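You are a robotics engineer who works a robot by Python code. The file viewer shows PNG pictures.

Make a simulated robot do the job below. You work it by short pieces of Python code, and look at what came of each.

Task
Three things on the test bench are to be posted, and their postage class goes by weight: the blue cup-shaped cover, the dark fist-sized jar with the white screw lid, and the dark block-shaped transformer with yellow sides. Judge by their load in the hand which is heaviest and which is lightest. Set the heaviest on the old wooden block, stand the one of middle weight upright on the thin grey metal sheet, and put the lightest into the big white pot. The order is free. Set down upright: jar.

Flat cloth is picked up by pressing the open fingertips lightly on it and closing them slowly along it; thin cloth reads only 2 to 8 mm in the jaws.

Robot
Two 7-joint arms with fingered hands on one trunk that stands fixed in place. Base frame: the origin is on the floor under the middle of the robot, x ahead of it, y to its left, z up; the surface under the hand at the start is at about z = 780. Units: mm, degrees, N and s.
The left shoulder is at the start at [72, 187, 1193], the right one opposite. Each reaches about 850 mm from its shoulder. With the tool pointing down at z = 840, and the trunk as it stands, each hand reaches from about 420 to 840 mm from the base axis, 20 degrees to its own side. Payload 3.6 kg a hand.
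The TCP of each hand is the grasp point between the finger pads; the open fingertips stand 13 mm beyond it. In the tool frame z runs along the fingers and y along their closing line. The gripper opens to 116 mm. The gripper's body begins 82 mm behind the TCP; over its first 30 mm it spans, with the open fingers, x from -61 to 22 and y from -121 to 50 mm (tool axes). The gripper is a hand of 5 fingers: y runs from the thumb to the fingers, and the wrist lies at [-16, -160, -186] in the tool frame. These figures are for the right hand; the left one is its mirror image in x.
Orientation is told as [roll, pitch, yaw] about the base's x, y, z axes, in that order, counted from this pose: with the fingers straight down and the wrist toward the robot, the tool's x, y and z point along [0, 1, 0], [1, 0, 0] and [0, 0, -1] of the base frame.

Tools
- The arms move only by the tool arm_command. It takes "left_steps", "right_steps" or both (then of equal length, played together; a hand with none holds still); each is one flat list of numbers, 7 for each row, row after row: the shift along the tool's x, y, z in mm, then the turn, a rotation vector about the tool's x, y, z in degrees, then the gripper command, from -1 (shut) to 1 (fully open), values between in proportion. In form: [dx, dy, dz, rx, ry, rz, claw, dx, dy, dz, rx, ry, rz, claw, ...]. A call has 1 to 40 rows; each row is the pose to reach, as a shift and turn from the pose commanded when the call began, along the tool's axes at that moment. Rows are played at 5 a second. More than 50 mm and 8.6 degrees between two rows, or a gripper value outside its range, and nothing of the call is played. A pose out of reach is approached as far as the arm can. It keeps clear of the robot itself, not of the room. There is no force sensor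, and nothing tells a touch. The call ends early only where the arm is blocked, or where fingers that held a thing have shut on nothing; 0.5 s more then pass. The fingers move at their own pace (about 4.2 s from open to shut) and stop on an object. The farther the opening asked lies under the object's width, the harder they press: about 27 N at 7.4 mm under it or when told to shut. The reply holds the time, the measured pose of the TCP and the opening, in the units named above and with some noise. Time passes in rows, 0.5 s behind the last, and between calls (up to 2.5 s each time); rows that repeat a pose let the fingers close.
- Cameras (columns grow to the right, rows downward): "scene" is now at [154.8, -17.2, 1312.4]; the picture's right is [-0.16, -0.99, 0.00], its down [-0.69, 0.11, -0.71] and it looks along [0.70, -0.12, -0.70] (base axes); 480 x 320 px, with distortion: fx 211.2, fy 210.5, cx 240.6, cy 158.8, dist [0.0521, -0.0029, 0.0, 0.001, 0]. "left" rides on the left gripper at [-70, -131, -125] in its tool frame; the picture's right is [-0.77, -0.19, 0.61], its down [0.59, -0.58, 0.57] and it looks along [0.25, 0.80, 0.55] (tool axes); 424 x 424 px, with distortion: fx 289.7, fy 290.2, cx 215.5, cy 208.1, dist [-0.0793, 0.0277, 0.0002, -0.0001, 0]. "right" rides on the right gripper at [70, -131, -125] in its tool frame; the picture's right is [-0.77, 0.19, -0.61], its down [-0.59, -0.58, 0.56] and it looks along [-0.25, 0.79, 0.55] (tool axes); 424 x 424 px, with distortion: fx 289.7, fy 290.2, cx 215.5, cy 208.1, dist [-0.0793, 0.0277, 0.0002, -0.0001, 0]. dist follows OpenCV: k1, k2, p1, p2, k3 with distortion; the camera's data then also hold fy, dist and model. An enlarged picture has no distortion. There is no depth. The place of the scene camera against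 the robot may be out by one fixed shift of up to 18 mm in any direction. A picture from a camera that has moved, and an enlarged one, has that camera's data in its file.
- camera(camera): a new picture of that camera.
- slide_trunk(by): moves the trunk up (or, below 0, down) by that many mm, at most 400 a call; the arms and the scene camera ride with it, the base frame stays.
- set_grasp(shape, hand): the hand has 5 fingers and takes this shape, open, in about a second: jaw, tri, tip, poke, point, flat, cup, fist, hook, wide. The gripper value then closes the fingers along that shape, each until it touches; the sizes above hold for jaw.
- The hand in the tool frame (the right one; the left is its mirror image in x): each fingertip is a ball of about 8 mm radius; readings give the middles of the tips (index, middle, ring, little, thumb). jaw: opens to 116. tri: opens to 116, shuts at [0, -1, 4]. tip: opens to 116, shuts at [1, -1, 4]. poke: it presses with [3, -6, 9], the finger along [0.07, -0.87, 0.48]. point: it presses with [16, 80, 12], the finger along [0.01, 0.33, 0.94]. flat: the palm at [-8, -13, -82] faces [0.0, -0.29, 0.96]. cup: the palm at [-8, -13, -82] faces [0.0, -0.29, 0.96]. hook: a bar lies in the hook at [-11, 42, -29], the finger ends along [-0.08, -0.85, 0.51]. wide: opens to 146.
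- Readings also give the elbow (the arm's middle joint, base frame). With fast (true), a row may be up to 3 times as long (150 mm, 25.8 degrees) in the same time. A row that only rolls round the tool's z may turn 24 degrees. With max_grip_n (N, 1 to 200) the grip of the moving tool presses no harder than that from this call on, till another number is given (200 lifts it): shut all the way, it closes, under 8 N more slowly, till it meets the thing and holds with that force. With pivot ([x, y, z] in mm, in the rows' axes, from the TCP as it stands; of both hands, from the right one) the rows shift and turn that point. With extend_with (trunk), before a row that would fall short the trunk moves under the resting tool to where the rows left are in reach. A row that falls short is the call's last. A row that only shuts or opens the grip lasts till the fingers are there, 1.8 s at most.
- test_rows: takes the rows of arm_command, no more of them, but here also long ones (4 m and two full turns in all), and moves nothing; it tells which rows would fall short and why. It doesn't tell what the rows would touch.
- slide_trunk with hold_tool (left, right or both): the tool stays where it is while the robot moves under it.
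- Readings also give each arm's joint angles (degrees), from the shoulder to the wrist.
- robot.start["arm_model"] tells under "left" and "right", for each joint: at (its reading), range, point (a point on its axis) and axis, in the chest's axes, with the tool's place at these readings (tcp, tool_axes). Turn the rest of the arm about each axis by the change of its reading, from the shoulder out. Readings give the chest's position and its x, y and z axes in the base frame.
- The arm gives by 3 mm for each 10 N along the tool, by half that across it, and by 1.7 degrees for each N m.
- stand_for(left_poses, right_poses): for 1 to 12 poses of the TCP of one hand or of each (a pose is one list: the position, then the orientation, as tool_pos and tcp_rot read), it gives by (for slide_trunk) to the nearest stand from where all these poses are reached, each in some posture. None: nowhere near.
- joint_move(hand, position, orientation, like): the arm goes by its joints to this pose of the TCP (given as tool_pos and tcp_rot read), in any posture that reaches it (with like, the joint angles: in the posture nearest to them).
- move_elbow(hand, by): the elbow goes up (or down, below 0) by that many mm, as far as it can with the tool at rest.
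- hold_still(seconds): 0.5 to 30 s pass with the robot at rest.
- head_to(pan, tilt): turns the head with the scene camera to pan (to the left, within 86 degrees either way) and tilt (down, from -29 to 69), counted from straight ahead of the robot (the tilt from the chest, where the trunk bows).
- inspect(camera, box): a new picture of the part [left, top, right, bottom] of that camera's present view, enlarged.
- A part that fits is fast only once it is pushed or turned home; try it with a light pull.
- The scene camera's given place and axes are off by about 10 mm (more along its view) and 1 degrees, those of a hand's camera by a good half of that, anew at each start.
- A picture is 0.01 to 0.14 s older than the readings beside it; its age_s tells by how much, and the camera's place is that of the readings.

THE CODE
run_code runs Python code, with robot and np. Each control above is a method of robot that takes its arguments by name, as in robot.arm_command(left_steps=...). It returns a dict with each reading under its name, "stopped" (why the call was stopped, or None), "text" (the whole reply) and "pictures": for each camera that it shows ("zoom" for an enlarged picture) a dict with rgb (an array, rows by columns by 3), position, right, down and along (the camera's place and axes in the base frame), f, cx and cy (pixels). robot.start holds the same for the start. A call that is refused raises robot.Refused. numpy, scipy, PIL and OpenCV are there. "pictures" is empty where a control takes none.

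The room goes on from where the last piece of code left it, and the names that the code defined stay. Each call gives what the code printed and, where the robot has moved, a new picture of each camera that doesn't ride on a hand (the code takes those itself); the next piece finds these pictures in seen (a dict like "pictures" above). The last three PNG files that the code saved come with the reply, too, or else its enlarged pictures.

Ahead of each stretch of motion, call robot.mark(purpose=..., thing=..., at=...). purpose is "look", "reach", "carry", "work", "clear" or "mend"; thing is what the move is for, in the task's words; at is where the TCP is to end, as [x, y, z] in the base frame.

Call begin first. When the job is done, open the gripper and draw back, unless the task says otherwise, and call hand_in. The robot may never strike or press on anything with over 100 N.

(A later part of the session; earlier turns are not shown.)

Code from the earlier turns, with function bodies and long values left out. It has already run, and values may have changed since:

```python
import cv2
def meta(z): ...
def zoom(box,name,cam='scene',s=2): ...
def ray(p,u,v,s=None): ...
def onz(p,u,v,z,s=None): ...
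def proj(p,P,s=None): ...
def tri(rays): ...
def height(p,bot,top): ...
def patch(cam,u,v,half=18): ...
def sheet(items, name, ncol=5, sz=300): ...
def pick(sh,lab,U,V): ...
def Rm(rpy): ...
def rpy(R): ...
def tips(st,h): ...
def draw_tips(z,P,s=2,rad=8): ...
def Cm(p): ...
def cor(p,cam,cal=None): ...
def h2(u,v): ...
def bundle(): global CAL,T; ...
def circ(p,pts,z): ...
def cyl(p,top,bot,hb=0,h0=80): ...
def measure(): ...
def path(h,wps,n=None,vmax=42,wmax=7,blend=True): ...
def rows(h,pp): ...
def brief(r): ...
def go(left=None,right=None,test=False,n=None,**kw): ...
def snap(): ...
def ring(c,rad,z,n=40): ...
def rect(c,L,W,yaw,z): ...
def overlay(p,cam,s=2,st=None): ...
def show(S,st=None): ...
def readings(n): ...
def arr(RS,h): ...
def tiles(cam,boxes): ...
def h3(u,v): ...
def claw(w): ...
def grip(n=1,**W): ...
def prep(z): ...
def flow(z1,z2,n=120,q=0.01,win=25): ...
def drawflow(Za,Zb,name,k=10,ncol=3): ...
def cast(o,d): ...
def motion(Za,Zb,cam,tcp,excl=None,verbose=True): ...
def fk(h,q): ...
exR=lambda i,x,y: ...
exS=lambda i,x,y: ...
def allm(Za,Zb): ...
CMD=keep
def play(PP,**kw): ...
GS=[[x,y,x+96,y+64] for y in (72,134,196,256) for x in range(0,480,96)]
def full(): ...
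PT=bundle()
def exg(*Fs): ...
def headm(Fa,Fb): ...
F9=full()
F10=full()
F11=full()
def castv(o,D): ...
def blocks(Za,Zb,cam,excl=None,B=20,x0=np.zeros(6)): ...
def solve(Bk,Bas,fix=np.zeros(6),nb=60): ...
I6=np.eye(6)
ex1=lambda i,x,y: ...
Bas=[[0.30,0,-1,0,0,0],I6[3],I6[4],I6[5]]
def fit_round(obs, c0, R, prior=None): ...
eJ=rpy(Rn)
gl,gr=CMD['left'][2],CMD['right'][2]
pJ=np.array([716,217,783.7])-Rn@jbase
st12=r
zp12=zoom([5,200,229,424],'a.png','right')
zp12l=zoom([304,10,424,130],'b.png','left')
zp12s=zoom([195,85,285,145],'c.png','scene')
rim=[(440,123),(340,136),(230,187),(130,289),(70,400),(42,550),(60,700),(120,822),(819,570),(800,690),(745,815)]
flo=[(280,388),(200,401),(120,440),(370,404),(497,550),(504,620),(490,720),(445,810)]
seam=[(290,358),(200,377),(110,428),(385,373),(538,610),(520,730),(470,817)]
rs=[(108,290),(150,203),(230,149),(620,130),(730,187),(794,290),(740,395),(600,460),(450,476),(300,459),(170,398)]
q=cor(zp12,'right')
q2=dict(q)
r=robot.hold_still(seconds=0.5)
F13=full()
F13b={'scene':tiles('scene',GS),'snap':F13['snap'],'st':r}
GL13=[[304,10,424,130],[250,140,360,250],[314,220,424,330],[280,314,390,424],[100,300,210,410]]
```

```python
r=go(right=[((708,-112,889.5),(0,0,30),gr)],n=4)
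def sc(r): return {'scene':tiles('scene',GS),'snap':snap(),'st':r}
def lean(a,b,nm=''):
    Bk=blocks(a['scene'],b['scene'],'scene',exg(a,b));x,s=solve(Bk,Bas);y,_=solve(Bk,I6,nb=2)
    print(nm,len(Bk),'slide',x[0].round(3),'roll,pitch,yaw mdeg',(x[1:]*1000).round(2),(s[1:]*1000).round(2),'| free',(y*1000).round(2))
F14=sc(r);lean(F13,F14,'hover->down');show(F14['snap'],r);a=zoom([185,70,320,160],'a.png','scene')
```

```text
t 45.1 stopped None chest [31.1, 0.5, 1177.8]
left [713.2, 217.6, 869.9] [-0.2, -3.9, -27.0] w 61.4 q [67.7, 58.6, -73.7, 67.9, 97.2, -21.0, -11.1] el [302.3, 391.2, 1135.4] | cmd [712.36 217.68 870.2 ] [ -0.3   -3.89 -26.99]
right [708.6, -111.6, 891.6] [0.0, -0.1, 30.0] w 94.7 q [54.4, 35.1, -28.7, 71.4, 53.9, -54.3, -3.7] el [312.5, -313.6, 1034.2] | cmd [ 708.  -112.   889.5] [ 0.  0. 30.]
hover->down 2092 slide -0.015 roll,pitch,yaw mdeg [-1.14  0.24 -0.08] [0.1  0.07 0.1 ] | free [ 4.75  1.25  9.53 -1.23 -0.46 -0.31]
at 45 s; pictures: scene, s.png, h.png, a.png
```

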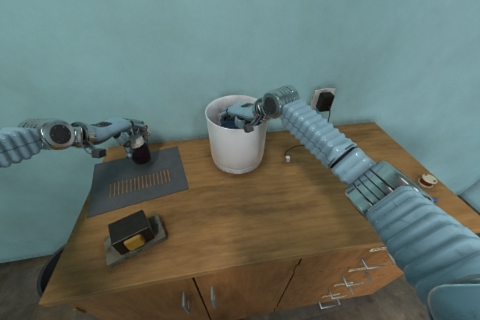

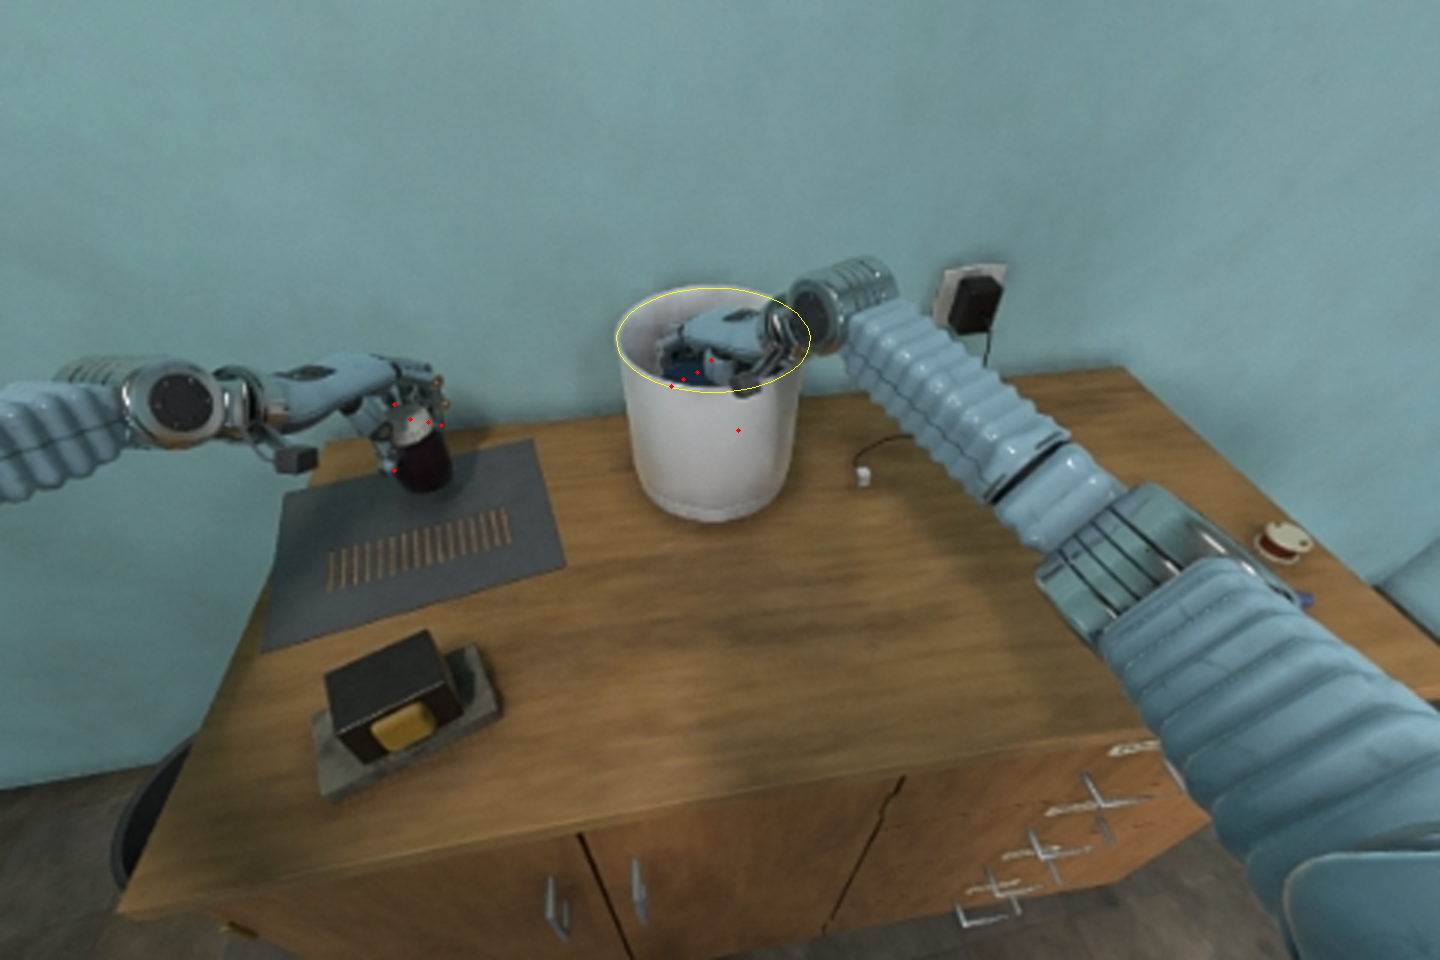

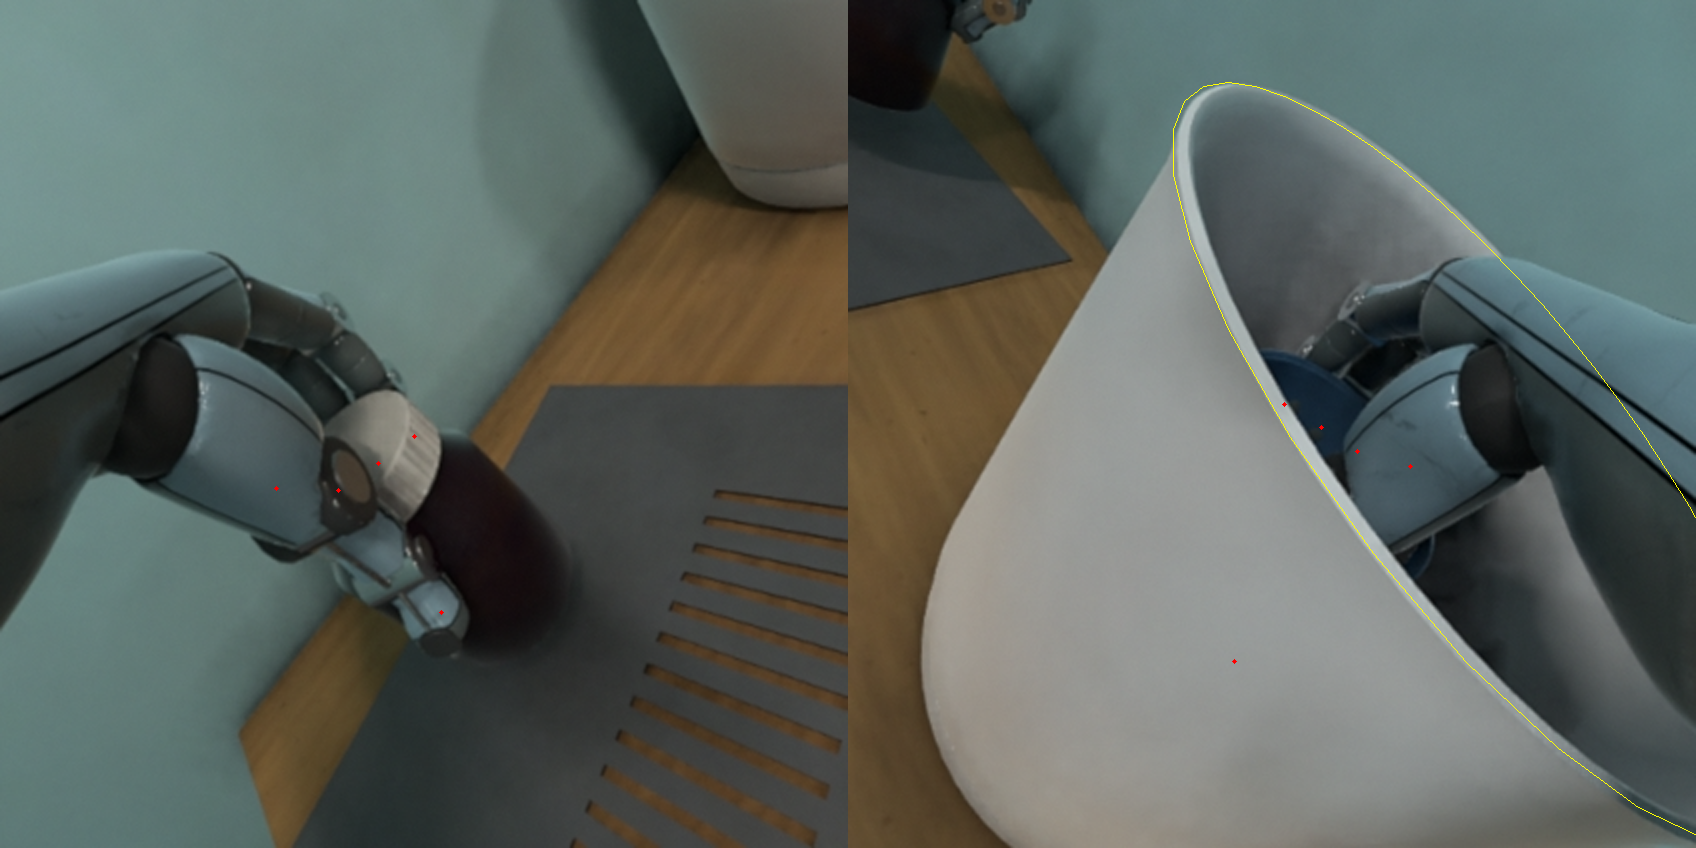

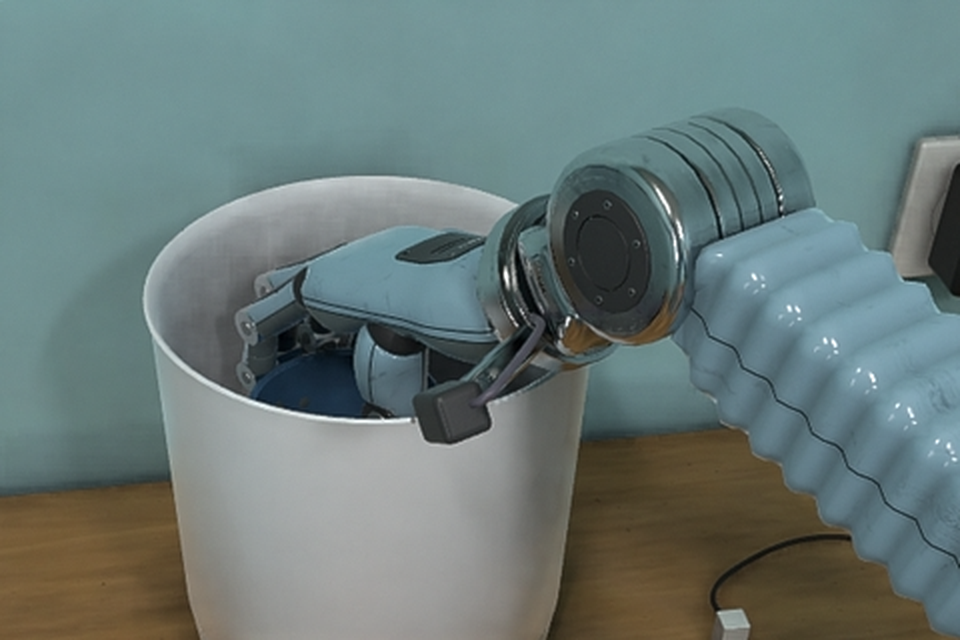

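```python
print(F13['snap']['right']['position'],F14['snap']['right']['position'])
def rimfit(p):
    # bright inner edge of the near rim and outer edge of the far rim, searched across the model curve
    q=cor(p,'right');g=cv2.GaussianBlur(p['rgb'].astype(np.float32),(0,0),0.7);red=g[...,0]-g[...,1]
    from scipy.ndimage import map_coordinates
    a=np.radians(np.arange(20,100,3.));P=np.c_[715.5+102*np.cos(a),-119+102*np.sin(a),np.full(len(a),978.3)];out=[]
    for X in P:
        dz=np.linspace(-5,5,101);uv=proj(q,X+np.outer(dz,[0,0,1]),1)
        if uv[50,0]>285: continue
        v=map_coordinates(red,[uv[:,1],uv[:,0]],order=1);m=(v[:15].mean()+v[-15:].mean())/2;out.append(dz[np.argmin(np.abs(v-m))])
    return p['position'][2]-np.median(out),np.std(out)
print(rimfit(F13['snap']['right']),rimfit(F14['snap']['right']))
k=[i for i,b in enumerate(GS) if b[:2]==[192,72]][0]
z1,z2=F13['scene'][k],F14['scene'][k]
X=np.array([708,-112,906])+CMD['right'][1]@[10,-30,-115];uv=proj(cor(z1,'scene'),X,1)[0];x,y=uv.astype(int)
t=prep(z1)[y-22:y+22,x-45:x+45];m=cv2.matchTemplate(cv2.resize(prep(z2)[y-32:y+52,x-55:x+55],None,fx=8,fy=8,interpolation=cv2.INTER_CUBIC),cv2.resize(t,None,fx=8,fy=8,interpolation=cv2.INTER_CUBIC),cv2.TM_CCOEFF_NORMED)
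_,c,_,loc=cv2.minMaxLoc(m);print('hand shift px',np.array(loc)/8-10,c,'expected for 16.5 mm',proj(cor(z1,'scene'),X-[0,0,16.5],1)[0]-uv)
```

```text
[ 559.1 -116.4 1030. ] [ 560.  -116.  1016.9]
(np.float64(1029.2), np.float64(0.3476872539981842)) (np.float64(1015.65), np.float64(0.33535196063240785))
hand shift px [-2.12 19.  ] 0.9594765901565552 expected for 16.5 mm [-0.04 24.92]
at 45 s; pictures: none, as the robot has not moved
```

```python
F14b=sc(r);F14['left']=tiles('left',GL13)
r=go(right=[((708,-112,886),(0,0,30),gr)],n=2)
F15=sc(r);lean(F14,F15,'down->down2');print(rimfit(F15['snap']['right']),F15['snap']['scene']['position']);show(F15['snap'],r);a=zoom([185,70,320,160],'a.png','scene')
```

```text
t 45.8 stopped None chest [30.8, -0.5, 1179.0]
left [712.4, 217.8, 870.6] [-0.2, -4.0, -27.1] w 61.4 q [67.7, 58.5, -73.7, 67.8, 97.2, -21.0, -11.2] el [302.3, 391.2, 1135.4] | cmd [712.36 217.68 870.2 ] [ -0.3   -3.89 -26.99]
right [708.7, -111.3, 890.8] [0.1, -0.4, 29.9] w 94.6 q [54.0, 35.1, -28.6, 71.6, 53.7, -53.9, -3.6] el [311.0, -314.7, 1031.5] | cmd [ 708. -112.  886.] [ 0.  0. 30.]
down->down2 1898 slide -0.158 roll,pitch,yaw mdeg [  2.04 -35.73 -14.87] [0.31 0.22 0.32] | free [-18.21  -1.83 141.55   1.43 -38.   -15.55]
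(np.float64(1014.1), np.float64(0.29889118003045867)) [ 154.1  -16.9 1313.3]
at 46 s; pictures: scene, s.png, h.png, a.png
```

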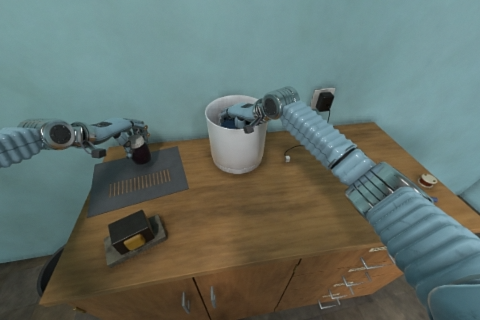

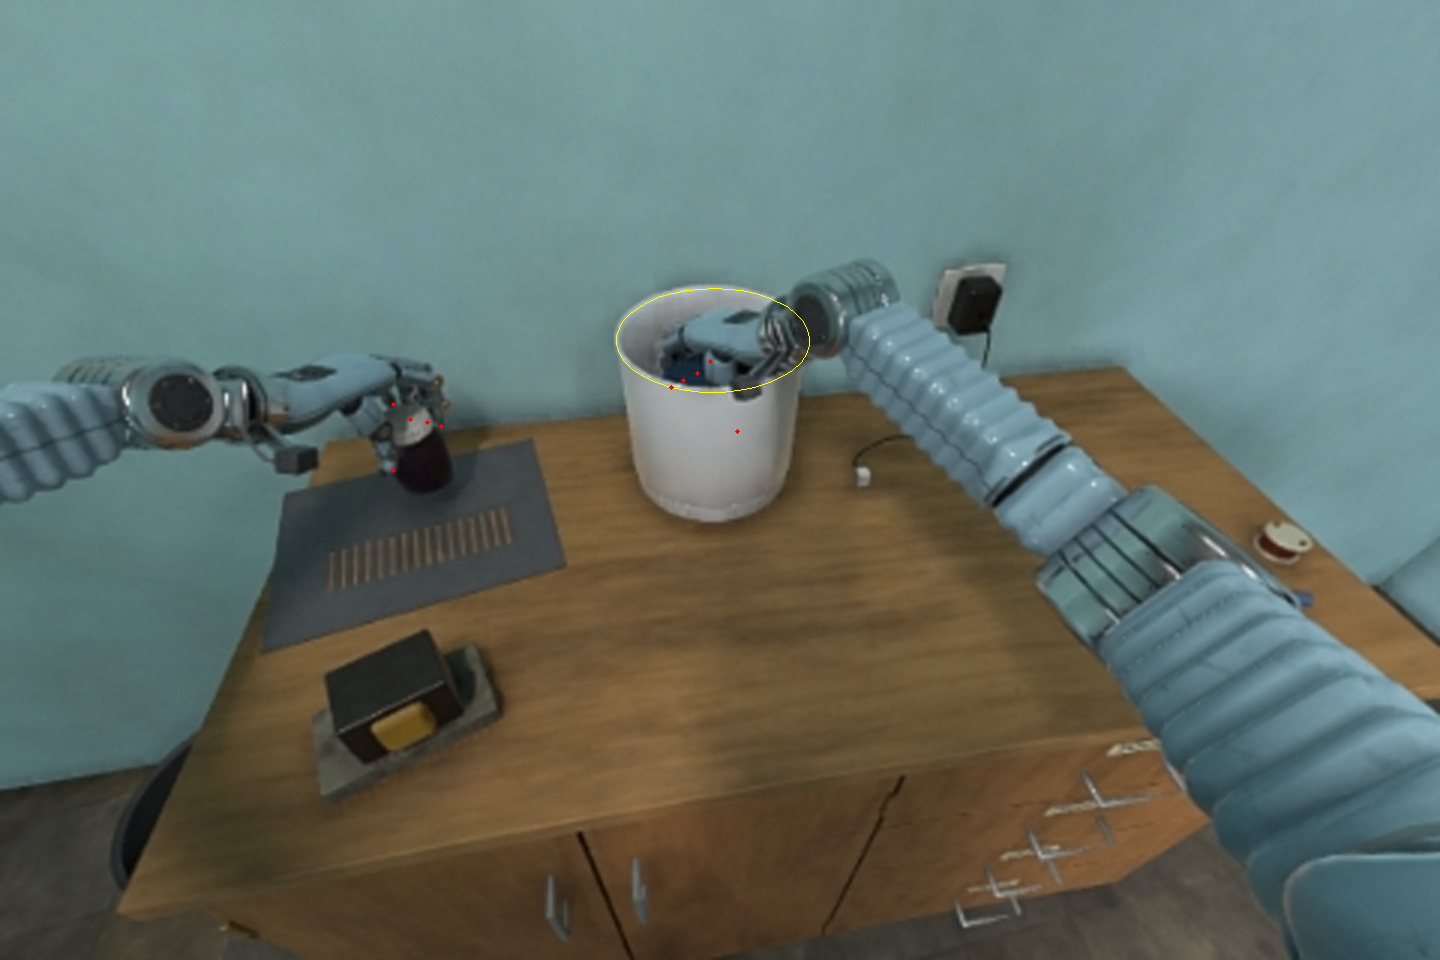

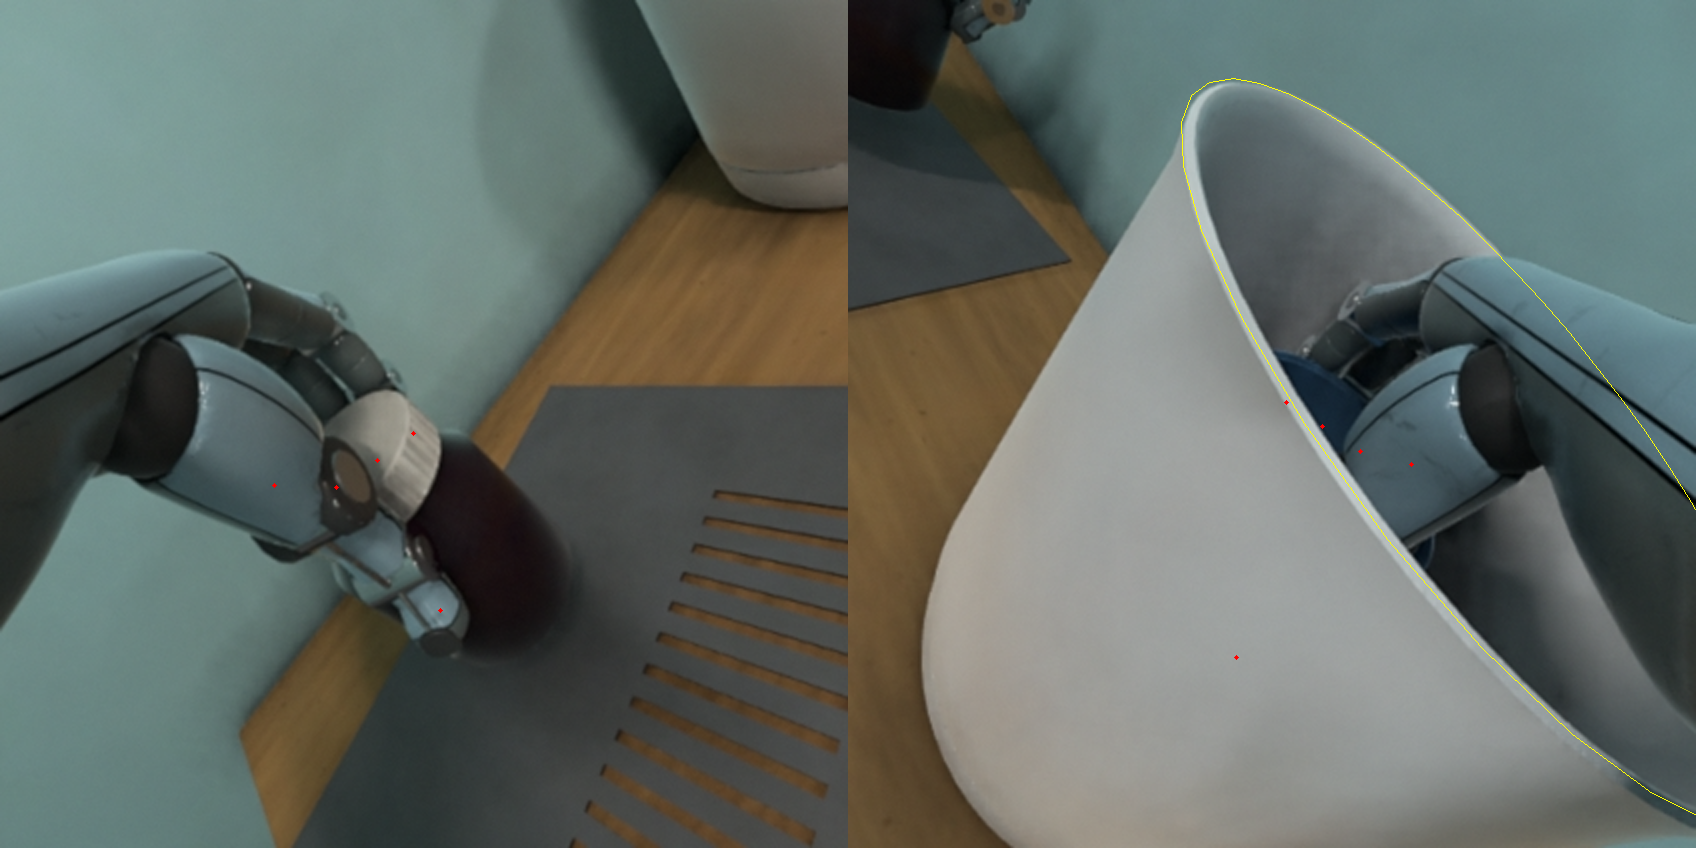

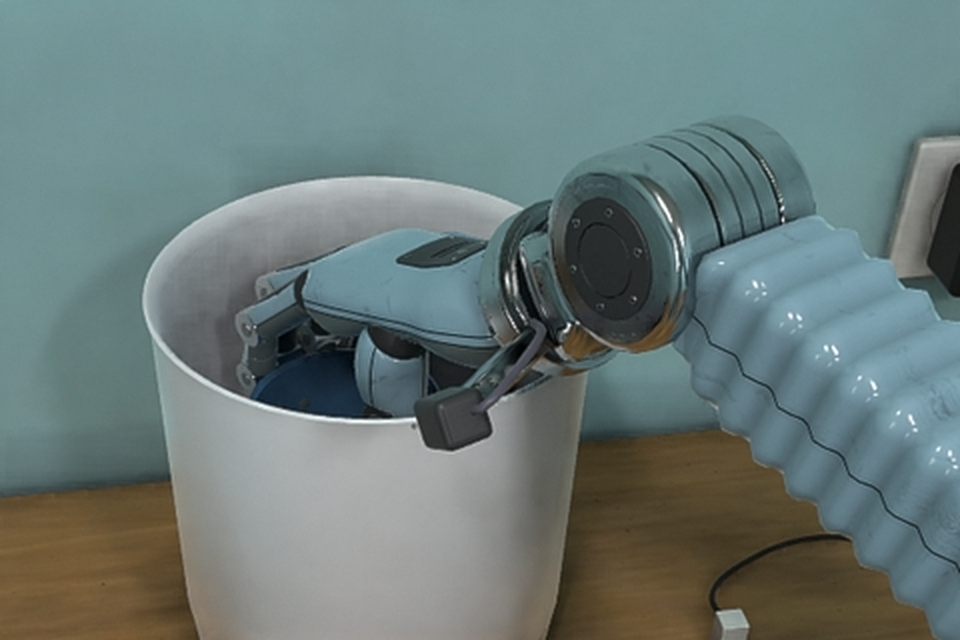

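```python
robot.mark(purpose='clear',thing='blue cup-shaped cover',at=[709.5,-111,890])
Rr=CMD['right'][1]
r=play({'right':[(np.array([708,-112,886])+np.array([1.5,.9,4])*t,Rr,1.0) for t in (0.2,0.4,0.6,0.8,1)]});r=robot.hold_still(seconds=0.5);brief(r);print(r['right_fingertips'])
F16=sc(r);F16b=sc(r);F16['left']=tiles('left',GL13)
lean(F16,F13,'cover load (vs hover)');lean(F16b,F13b,'again');lean(F16,F14,'cover load (vs low)');lean(F9,F11,'jar load');lean(F10,F11,'jar load b')
print(F16['snap']['scene']['position']);show(F16['snap'],r);a=zoom([185,70,320,160],'a.png','scene')
```

```text
t 48.4 stopped None chest [29.7, 0.8, 1177.1]
left [712.9, 217.8, 870.2] [-0.2, -3.9, -27.2] w 61.4 q [67.7, 58.6, -73.7, 67.9, 97.2, -21.0, -11.1] el [302.3, 391.2, 1135.4] | cmd [712.36 217.68 870.2 ] [ -0.3   -3.89 -26.99]
right [709.0, -110.2, 890.0] [0.0, 0.1, 30.1] w 107.0 q [54.4, 34.9, -28.8, 71.2, 53.7, -54.2, -3.7] el [314.8, -314.9, 1033.4] | cmd [ 709.5 -111.1  890. ] [ 0.  0. 30.]
t 48.9 stopped None chest [29.6, 0.8, 1177.1]
left [712.8, 218.0, 870.2] [-0.2, -3.9, -27.2] w 61.4 q [67.7, 58.6, -73.7, 67.9, 97.2, -21.0, -11.1] el [302.3, 391.2, 1135.4] | cmd [712.36 217.68 870.2 ] [ -0.3   -3.89 -26.99]
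right [708.9, -110.0, 890.0] [0.0, 0.1, 30.1] w 107.0 q [54.4, 34.9, -28.8, 71.2, 53.7, -54.2, -3.7] el [314.8, -314.9, 1033.4] | cmd [ 709.5 -111.1  890. ] [ 0.  0. 30.]
[[9.1, 66.0, 5.1], [-10.4, 65.9, 4.4], [-28.2, 67.6, -0.8], [-44.4, 66.6, -20.1], [0.2, -67.8, 2.9]]
cover load (vs hover) 2078 slide 0.004 roll,pitch,yaw mdeg [0.68 3.24 0.21] [0.14 0.09 0.13] | free [ 0.51 -3.53 -2.9   0.54  3.26  0.34]
again 2073 slide 0.005 roll,pitch,yaw mdeg [ 0.45  2.66 -0.69] [0.13 0.09 0.11] | free [-1.09 -0.01 -3.2   0.49  2.85 -0.63]
cover load (vs low) 2174 slide -0.011 roll,pitch,yaw mdeg [-0.39  3.45  0.18] [0.13 0.08 0.1 ] | free [ 4.89 -0.75  6.43 -0.54  2.82  0.03]
jar load 1707 slide 0.013 roll,pitch,yaw mdeg [-0.73  4.44 -4.3 ] [0.18 0.21 0.24] | free [  2.37  -2.57 -12.7   -0.79   4.49  -4.17]
jar load b 1645 slide 0.029 roll,pitch,yaw mdeg [-1.92  4.69  1.1 ] [0.2  0.21 0.2 ] | free [ -0.53  -5.98 -25.05  -1.83   5.06   1.75]
[ 155.   -16.9 1313.1]
at 51 s; pictures: scene, s.png, h.png, a.png
```

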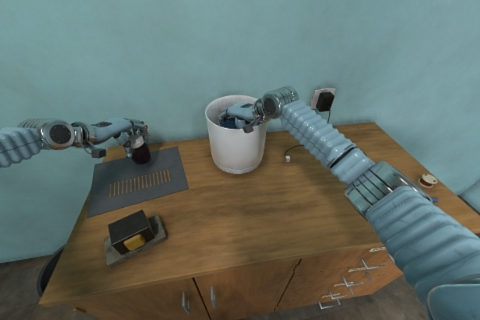

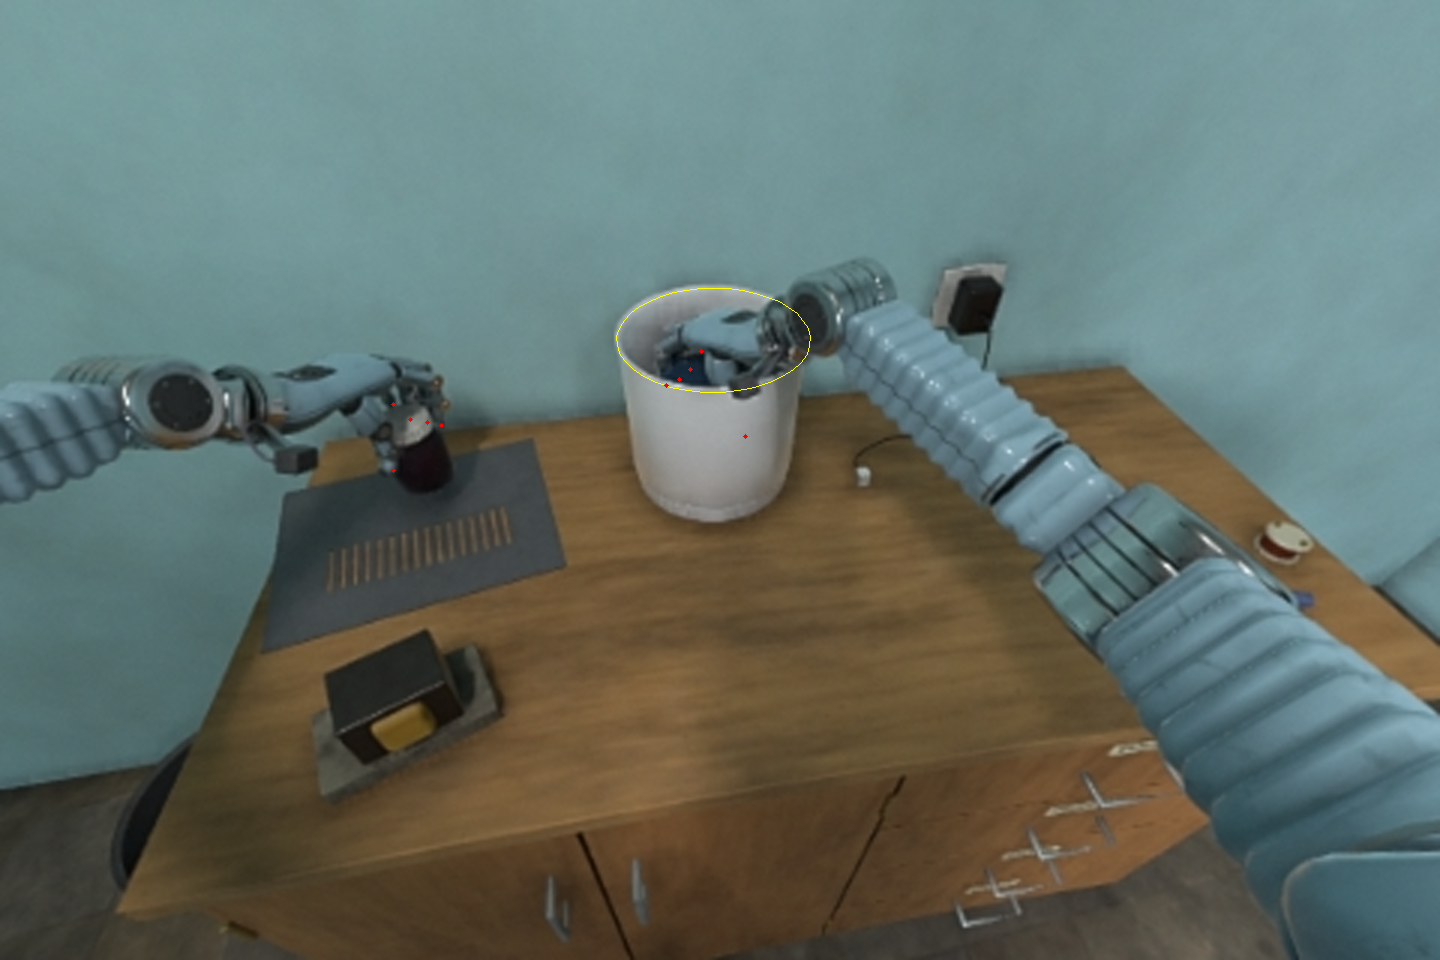

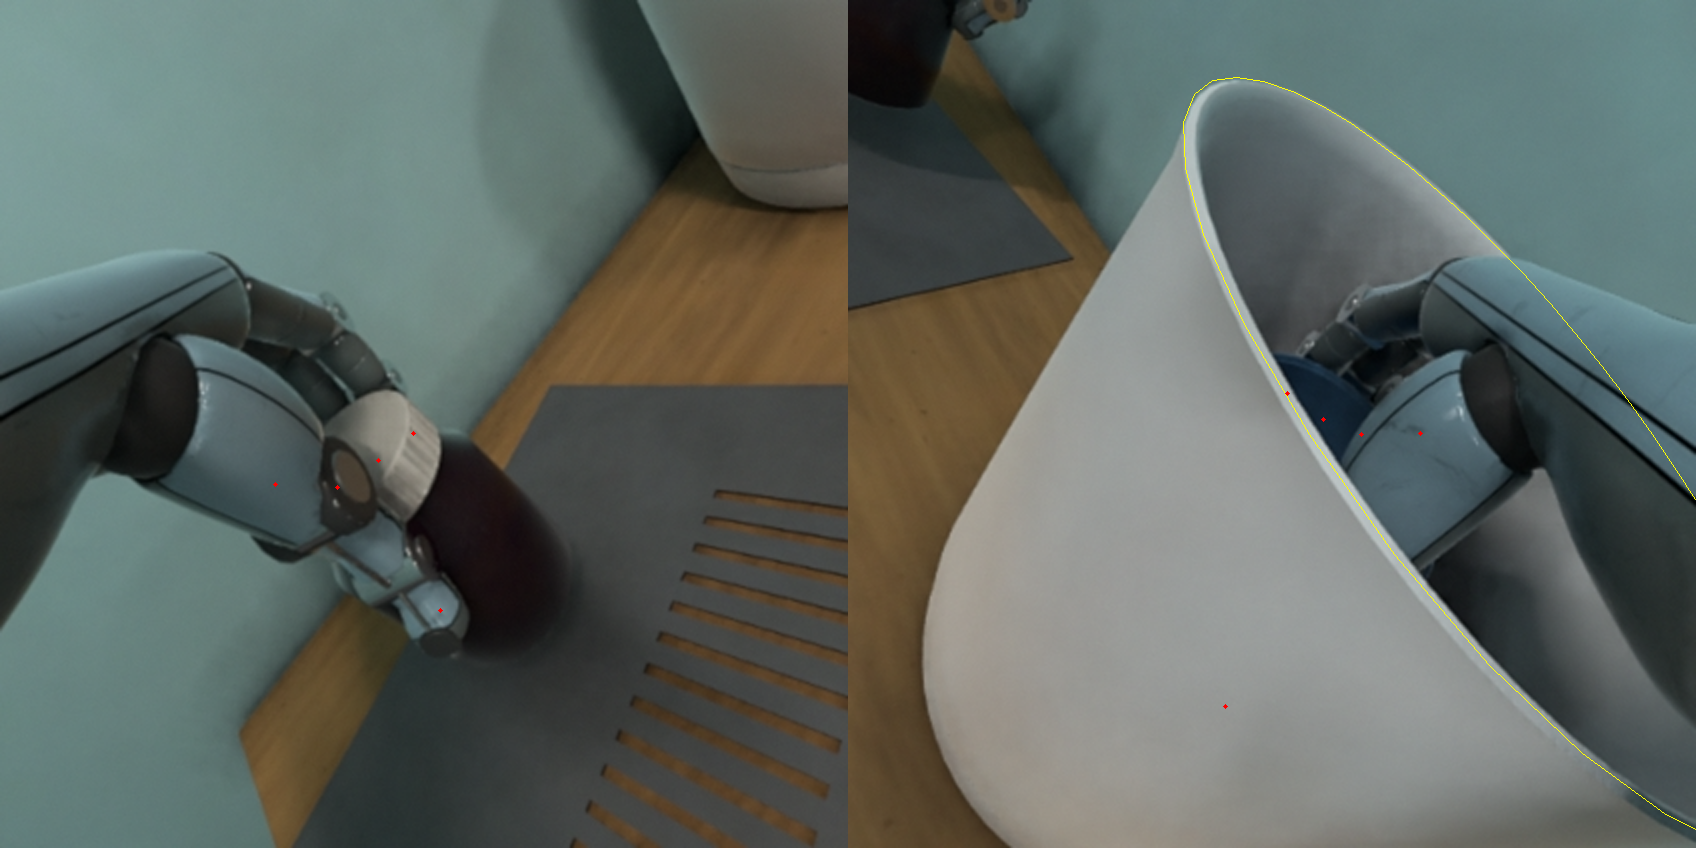

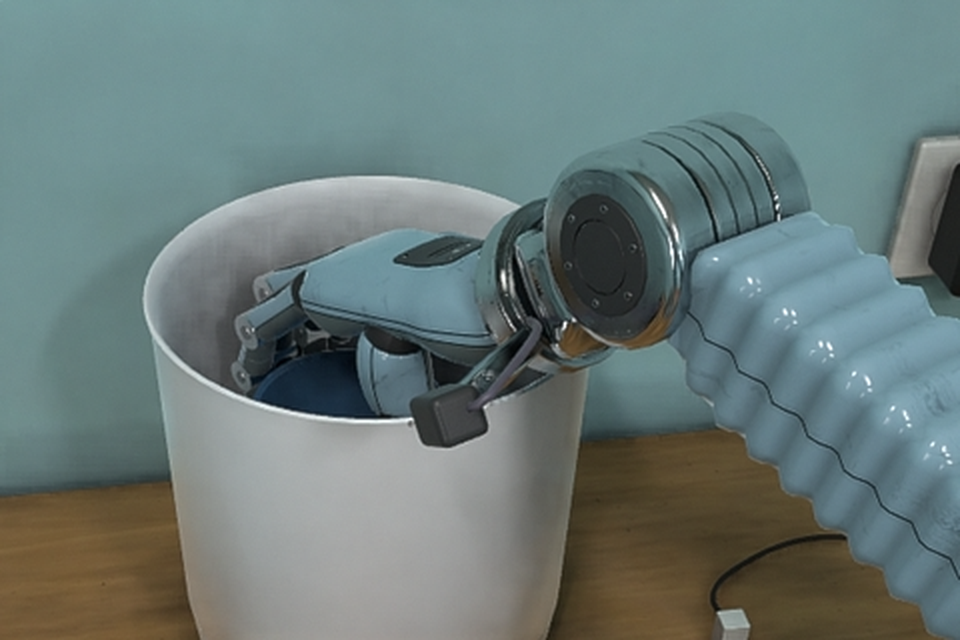

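```python
robot.mark(purpose='clear',thing='blue cup-shaped cover',at=[709,-111.5,935])
r=go(right=[((709,-111.5,935),(0,0,30),1)],n=6)
F17=sc(r);lean(F17,F13,'cover load');lean(F17,F16,'free vs just released');show(F17['snap'],r);a=zoom([185,70,320,160],'a.png','scene')
```

```text
t 52.8 stopped None chest [29.7, 0.8, 1177.1]
left [712.9, 217.9, 870.1] [-0.2, -3.9, -27.2] w 60.8 q [67.7, 58.6, -73.7, 67.9, 97.2, -21.0, -11.1] el [302.3, 391.2, 1135.4] | cmd [712.36 217.68 870.2 ] [ -0.3   -3.89 -26.99]
right [708.5, -111.7, 935.3] [0.0, 0.1, 30.1] w 107.0 q [57.4, 37.0, -27.5, 74.3, 54.9, -59.4, -1.4] el [319.8, -319.2, 1051.1] | cmd [ 709.  -111.5  935. ] [ 0.  0. 30.]
cover load 2122 slide -0.002 roll,pitch,yaw mdeg [0.13 1.19 0.1 ] [0.13 0.07 0.11] | free [-1.96 -2.69  3.76  0.03  1.25  0.2 ]
free vs just released 2079 slide -0.005 roll,pitch,yaw mdeg [-0.65 -1.99 -0.06] [0.15 0.09 0.12] | free [-4.57  0.01  6.32 -0.59 -1.74  0.01]
at 55 s; pictures: scene, s.png, h.png, a.png
```

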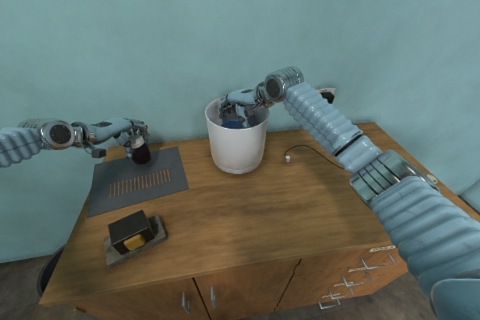

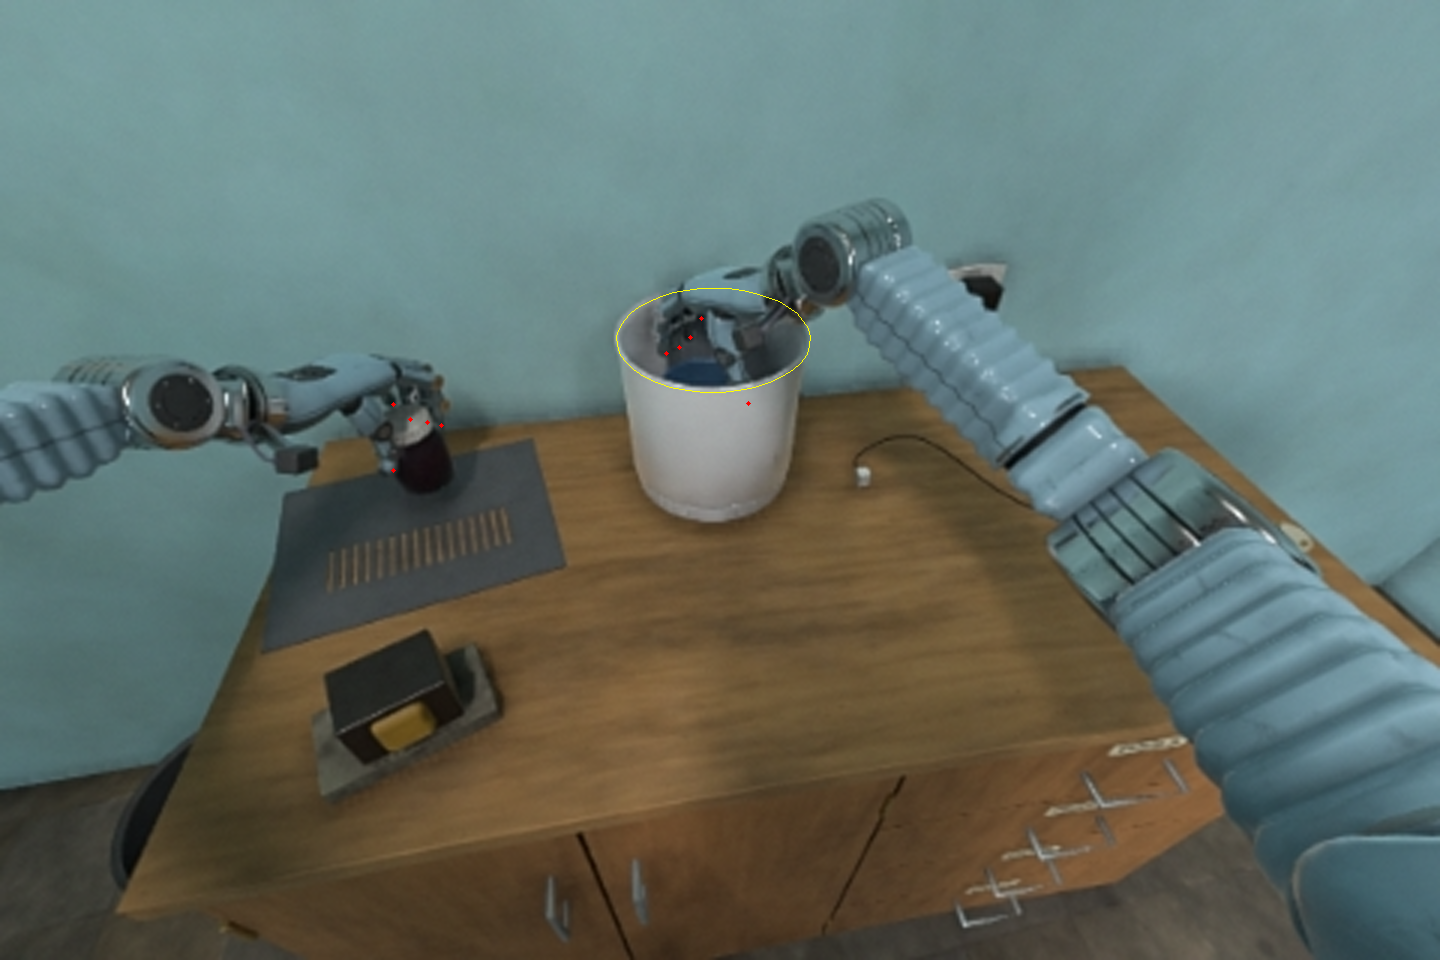

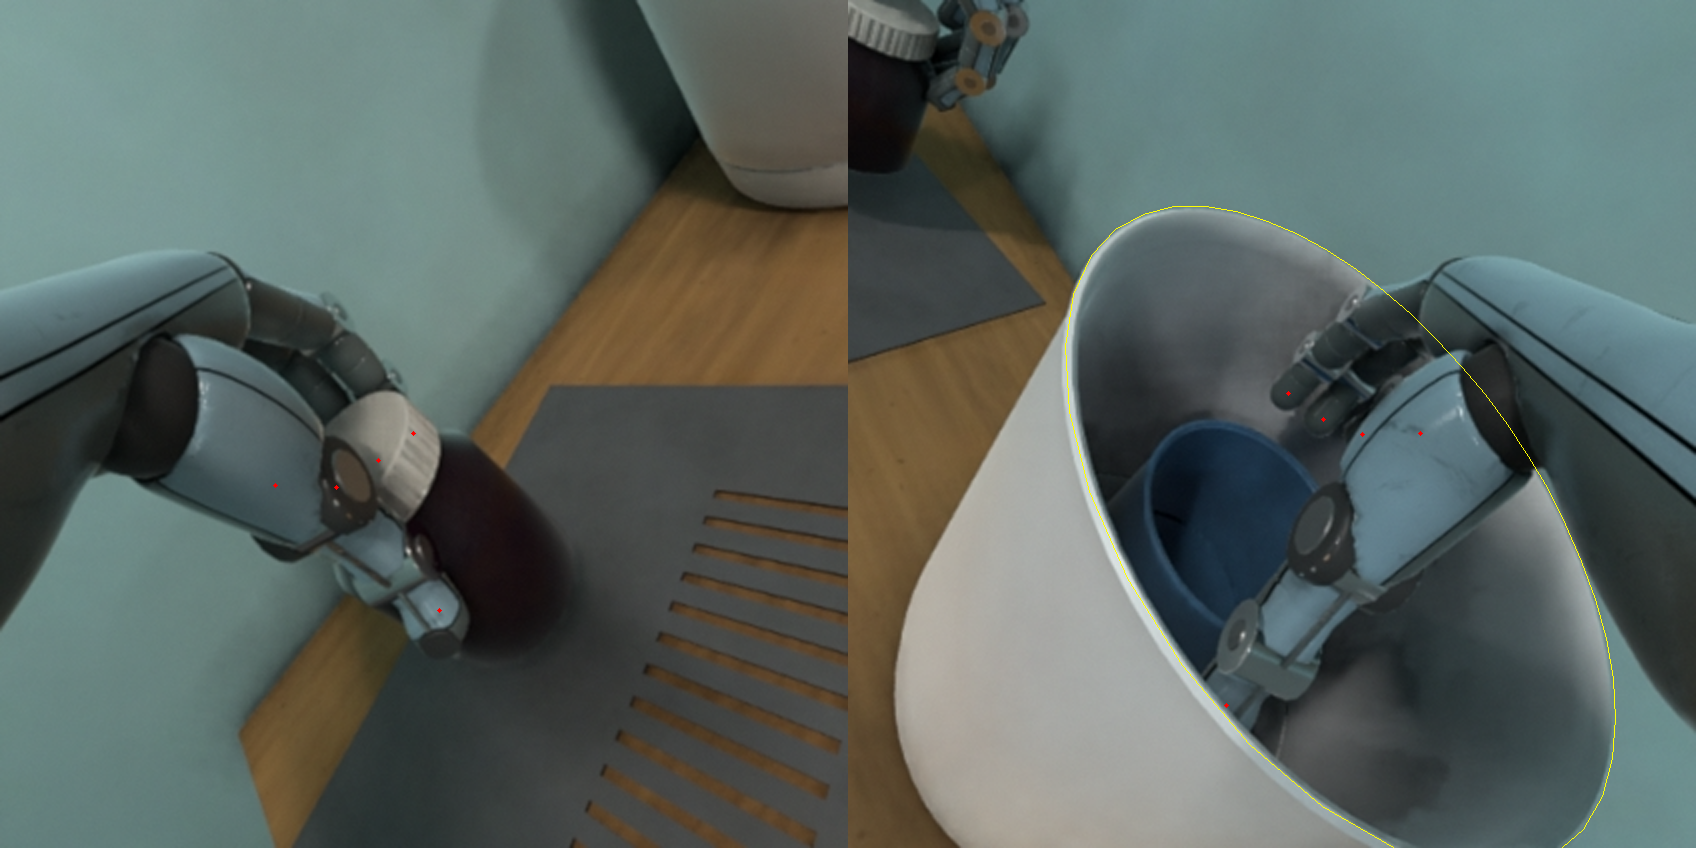

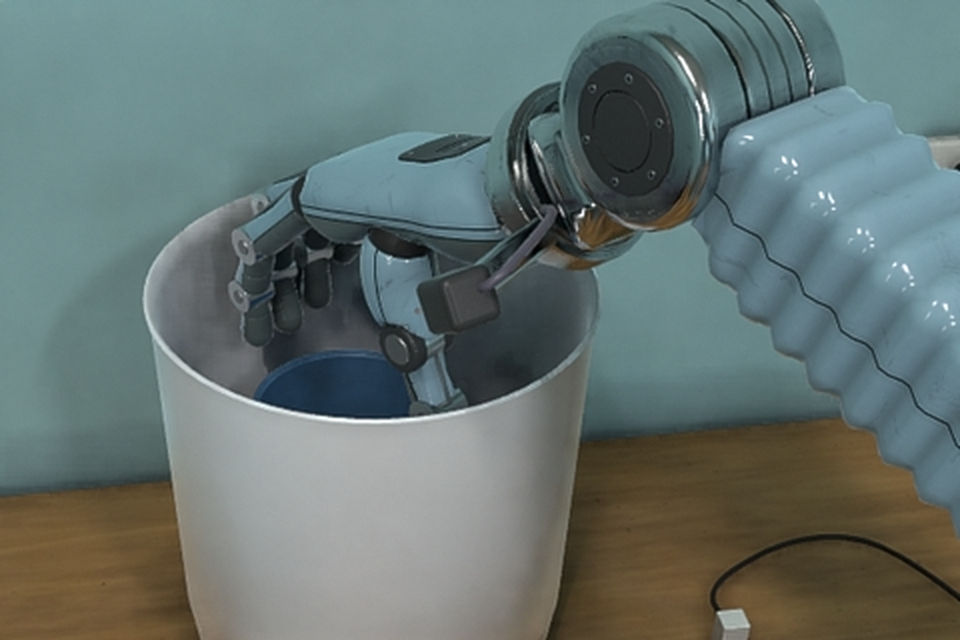

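```python
robot.mark(purpose='carry',thing='dark jar with the white screw lid onto the thin grey metal sheet',at=[float(pJ[0]),float(pJ[1]),839])
r=go(left=[((pJ[0],pJ[1],839),eJ,gl)],n=5)
F18=sc(r);lean(F17,F18,'hover->down');show(F18['snap'],r);a=zoom([95,115,185,185],'a.png','scene')
```

```text
t 56.2 stopped None chest [29.3, -0.3, 1177.7]
left [711.2, 217.7, 840.6] [-0.2, -4.1, -27.2] w 60.7 q [64.3, 55.6, -71.8, 64.4, 98.6, -19.6, -15.8] el [301.7, 387.1, 1112.6] | cmd [712.36 217.68 839.  ] [ -0.3   -3.89 -26.99]
right [708.0, -112.0, 935.4] [0.0, 0.0, 30.1] w 107.0 q [57.4, 37.0, -27.5, 74.2, 54.9, -59.4, -1.4] el [319.8, -319.2, 1051.1] | cmd [ 709.  -111.5  935. ] [ 0.  0. 30.]
hover->down 2193 slide -0.132 roll,pitch,yaw mdeg [ 11.24 -23.54  -7.49] [0.22 0.17 0.24] | free [-25.26  -8.95 125.46  10.76 -24.75  -7.39]
at 58 s; pictures: scene, s.png, h.png, a.png
```

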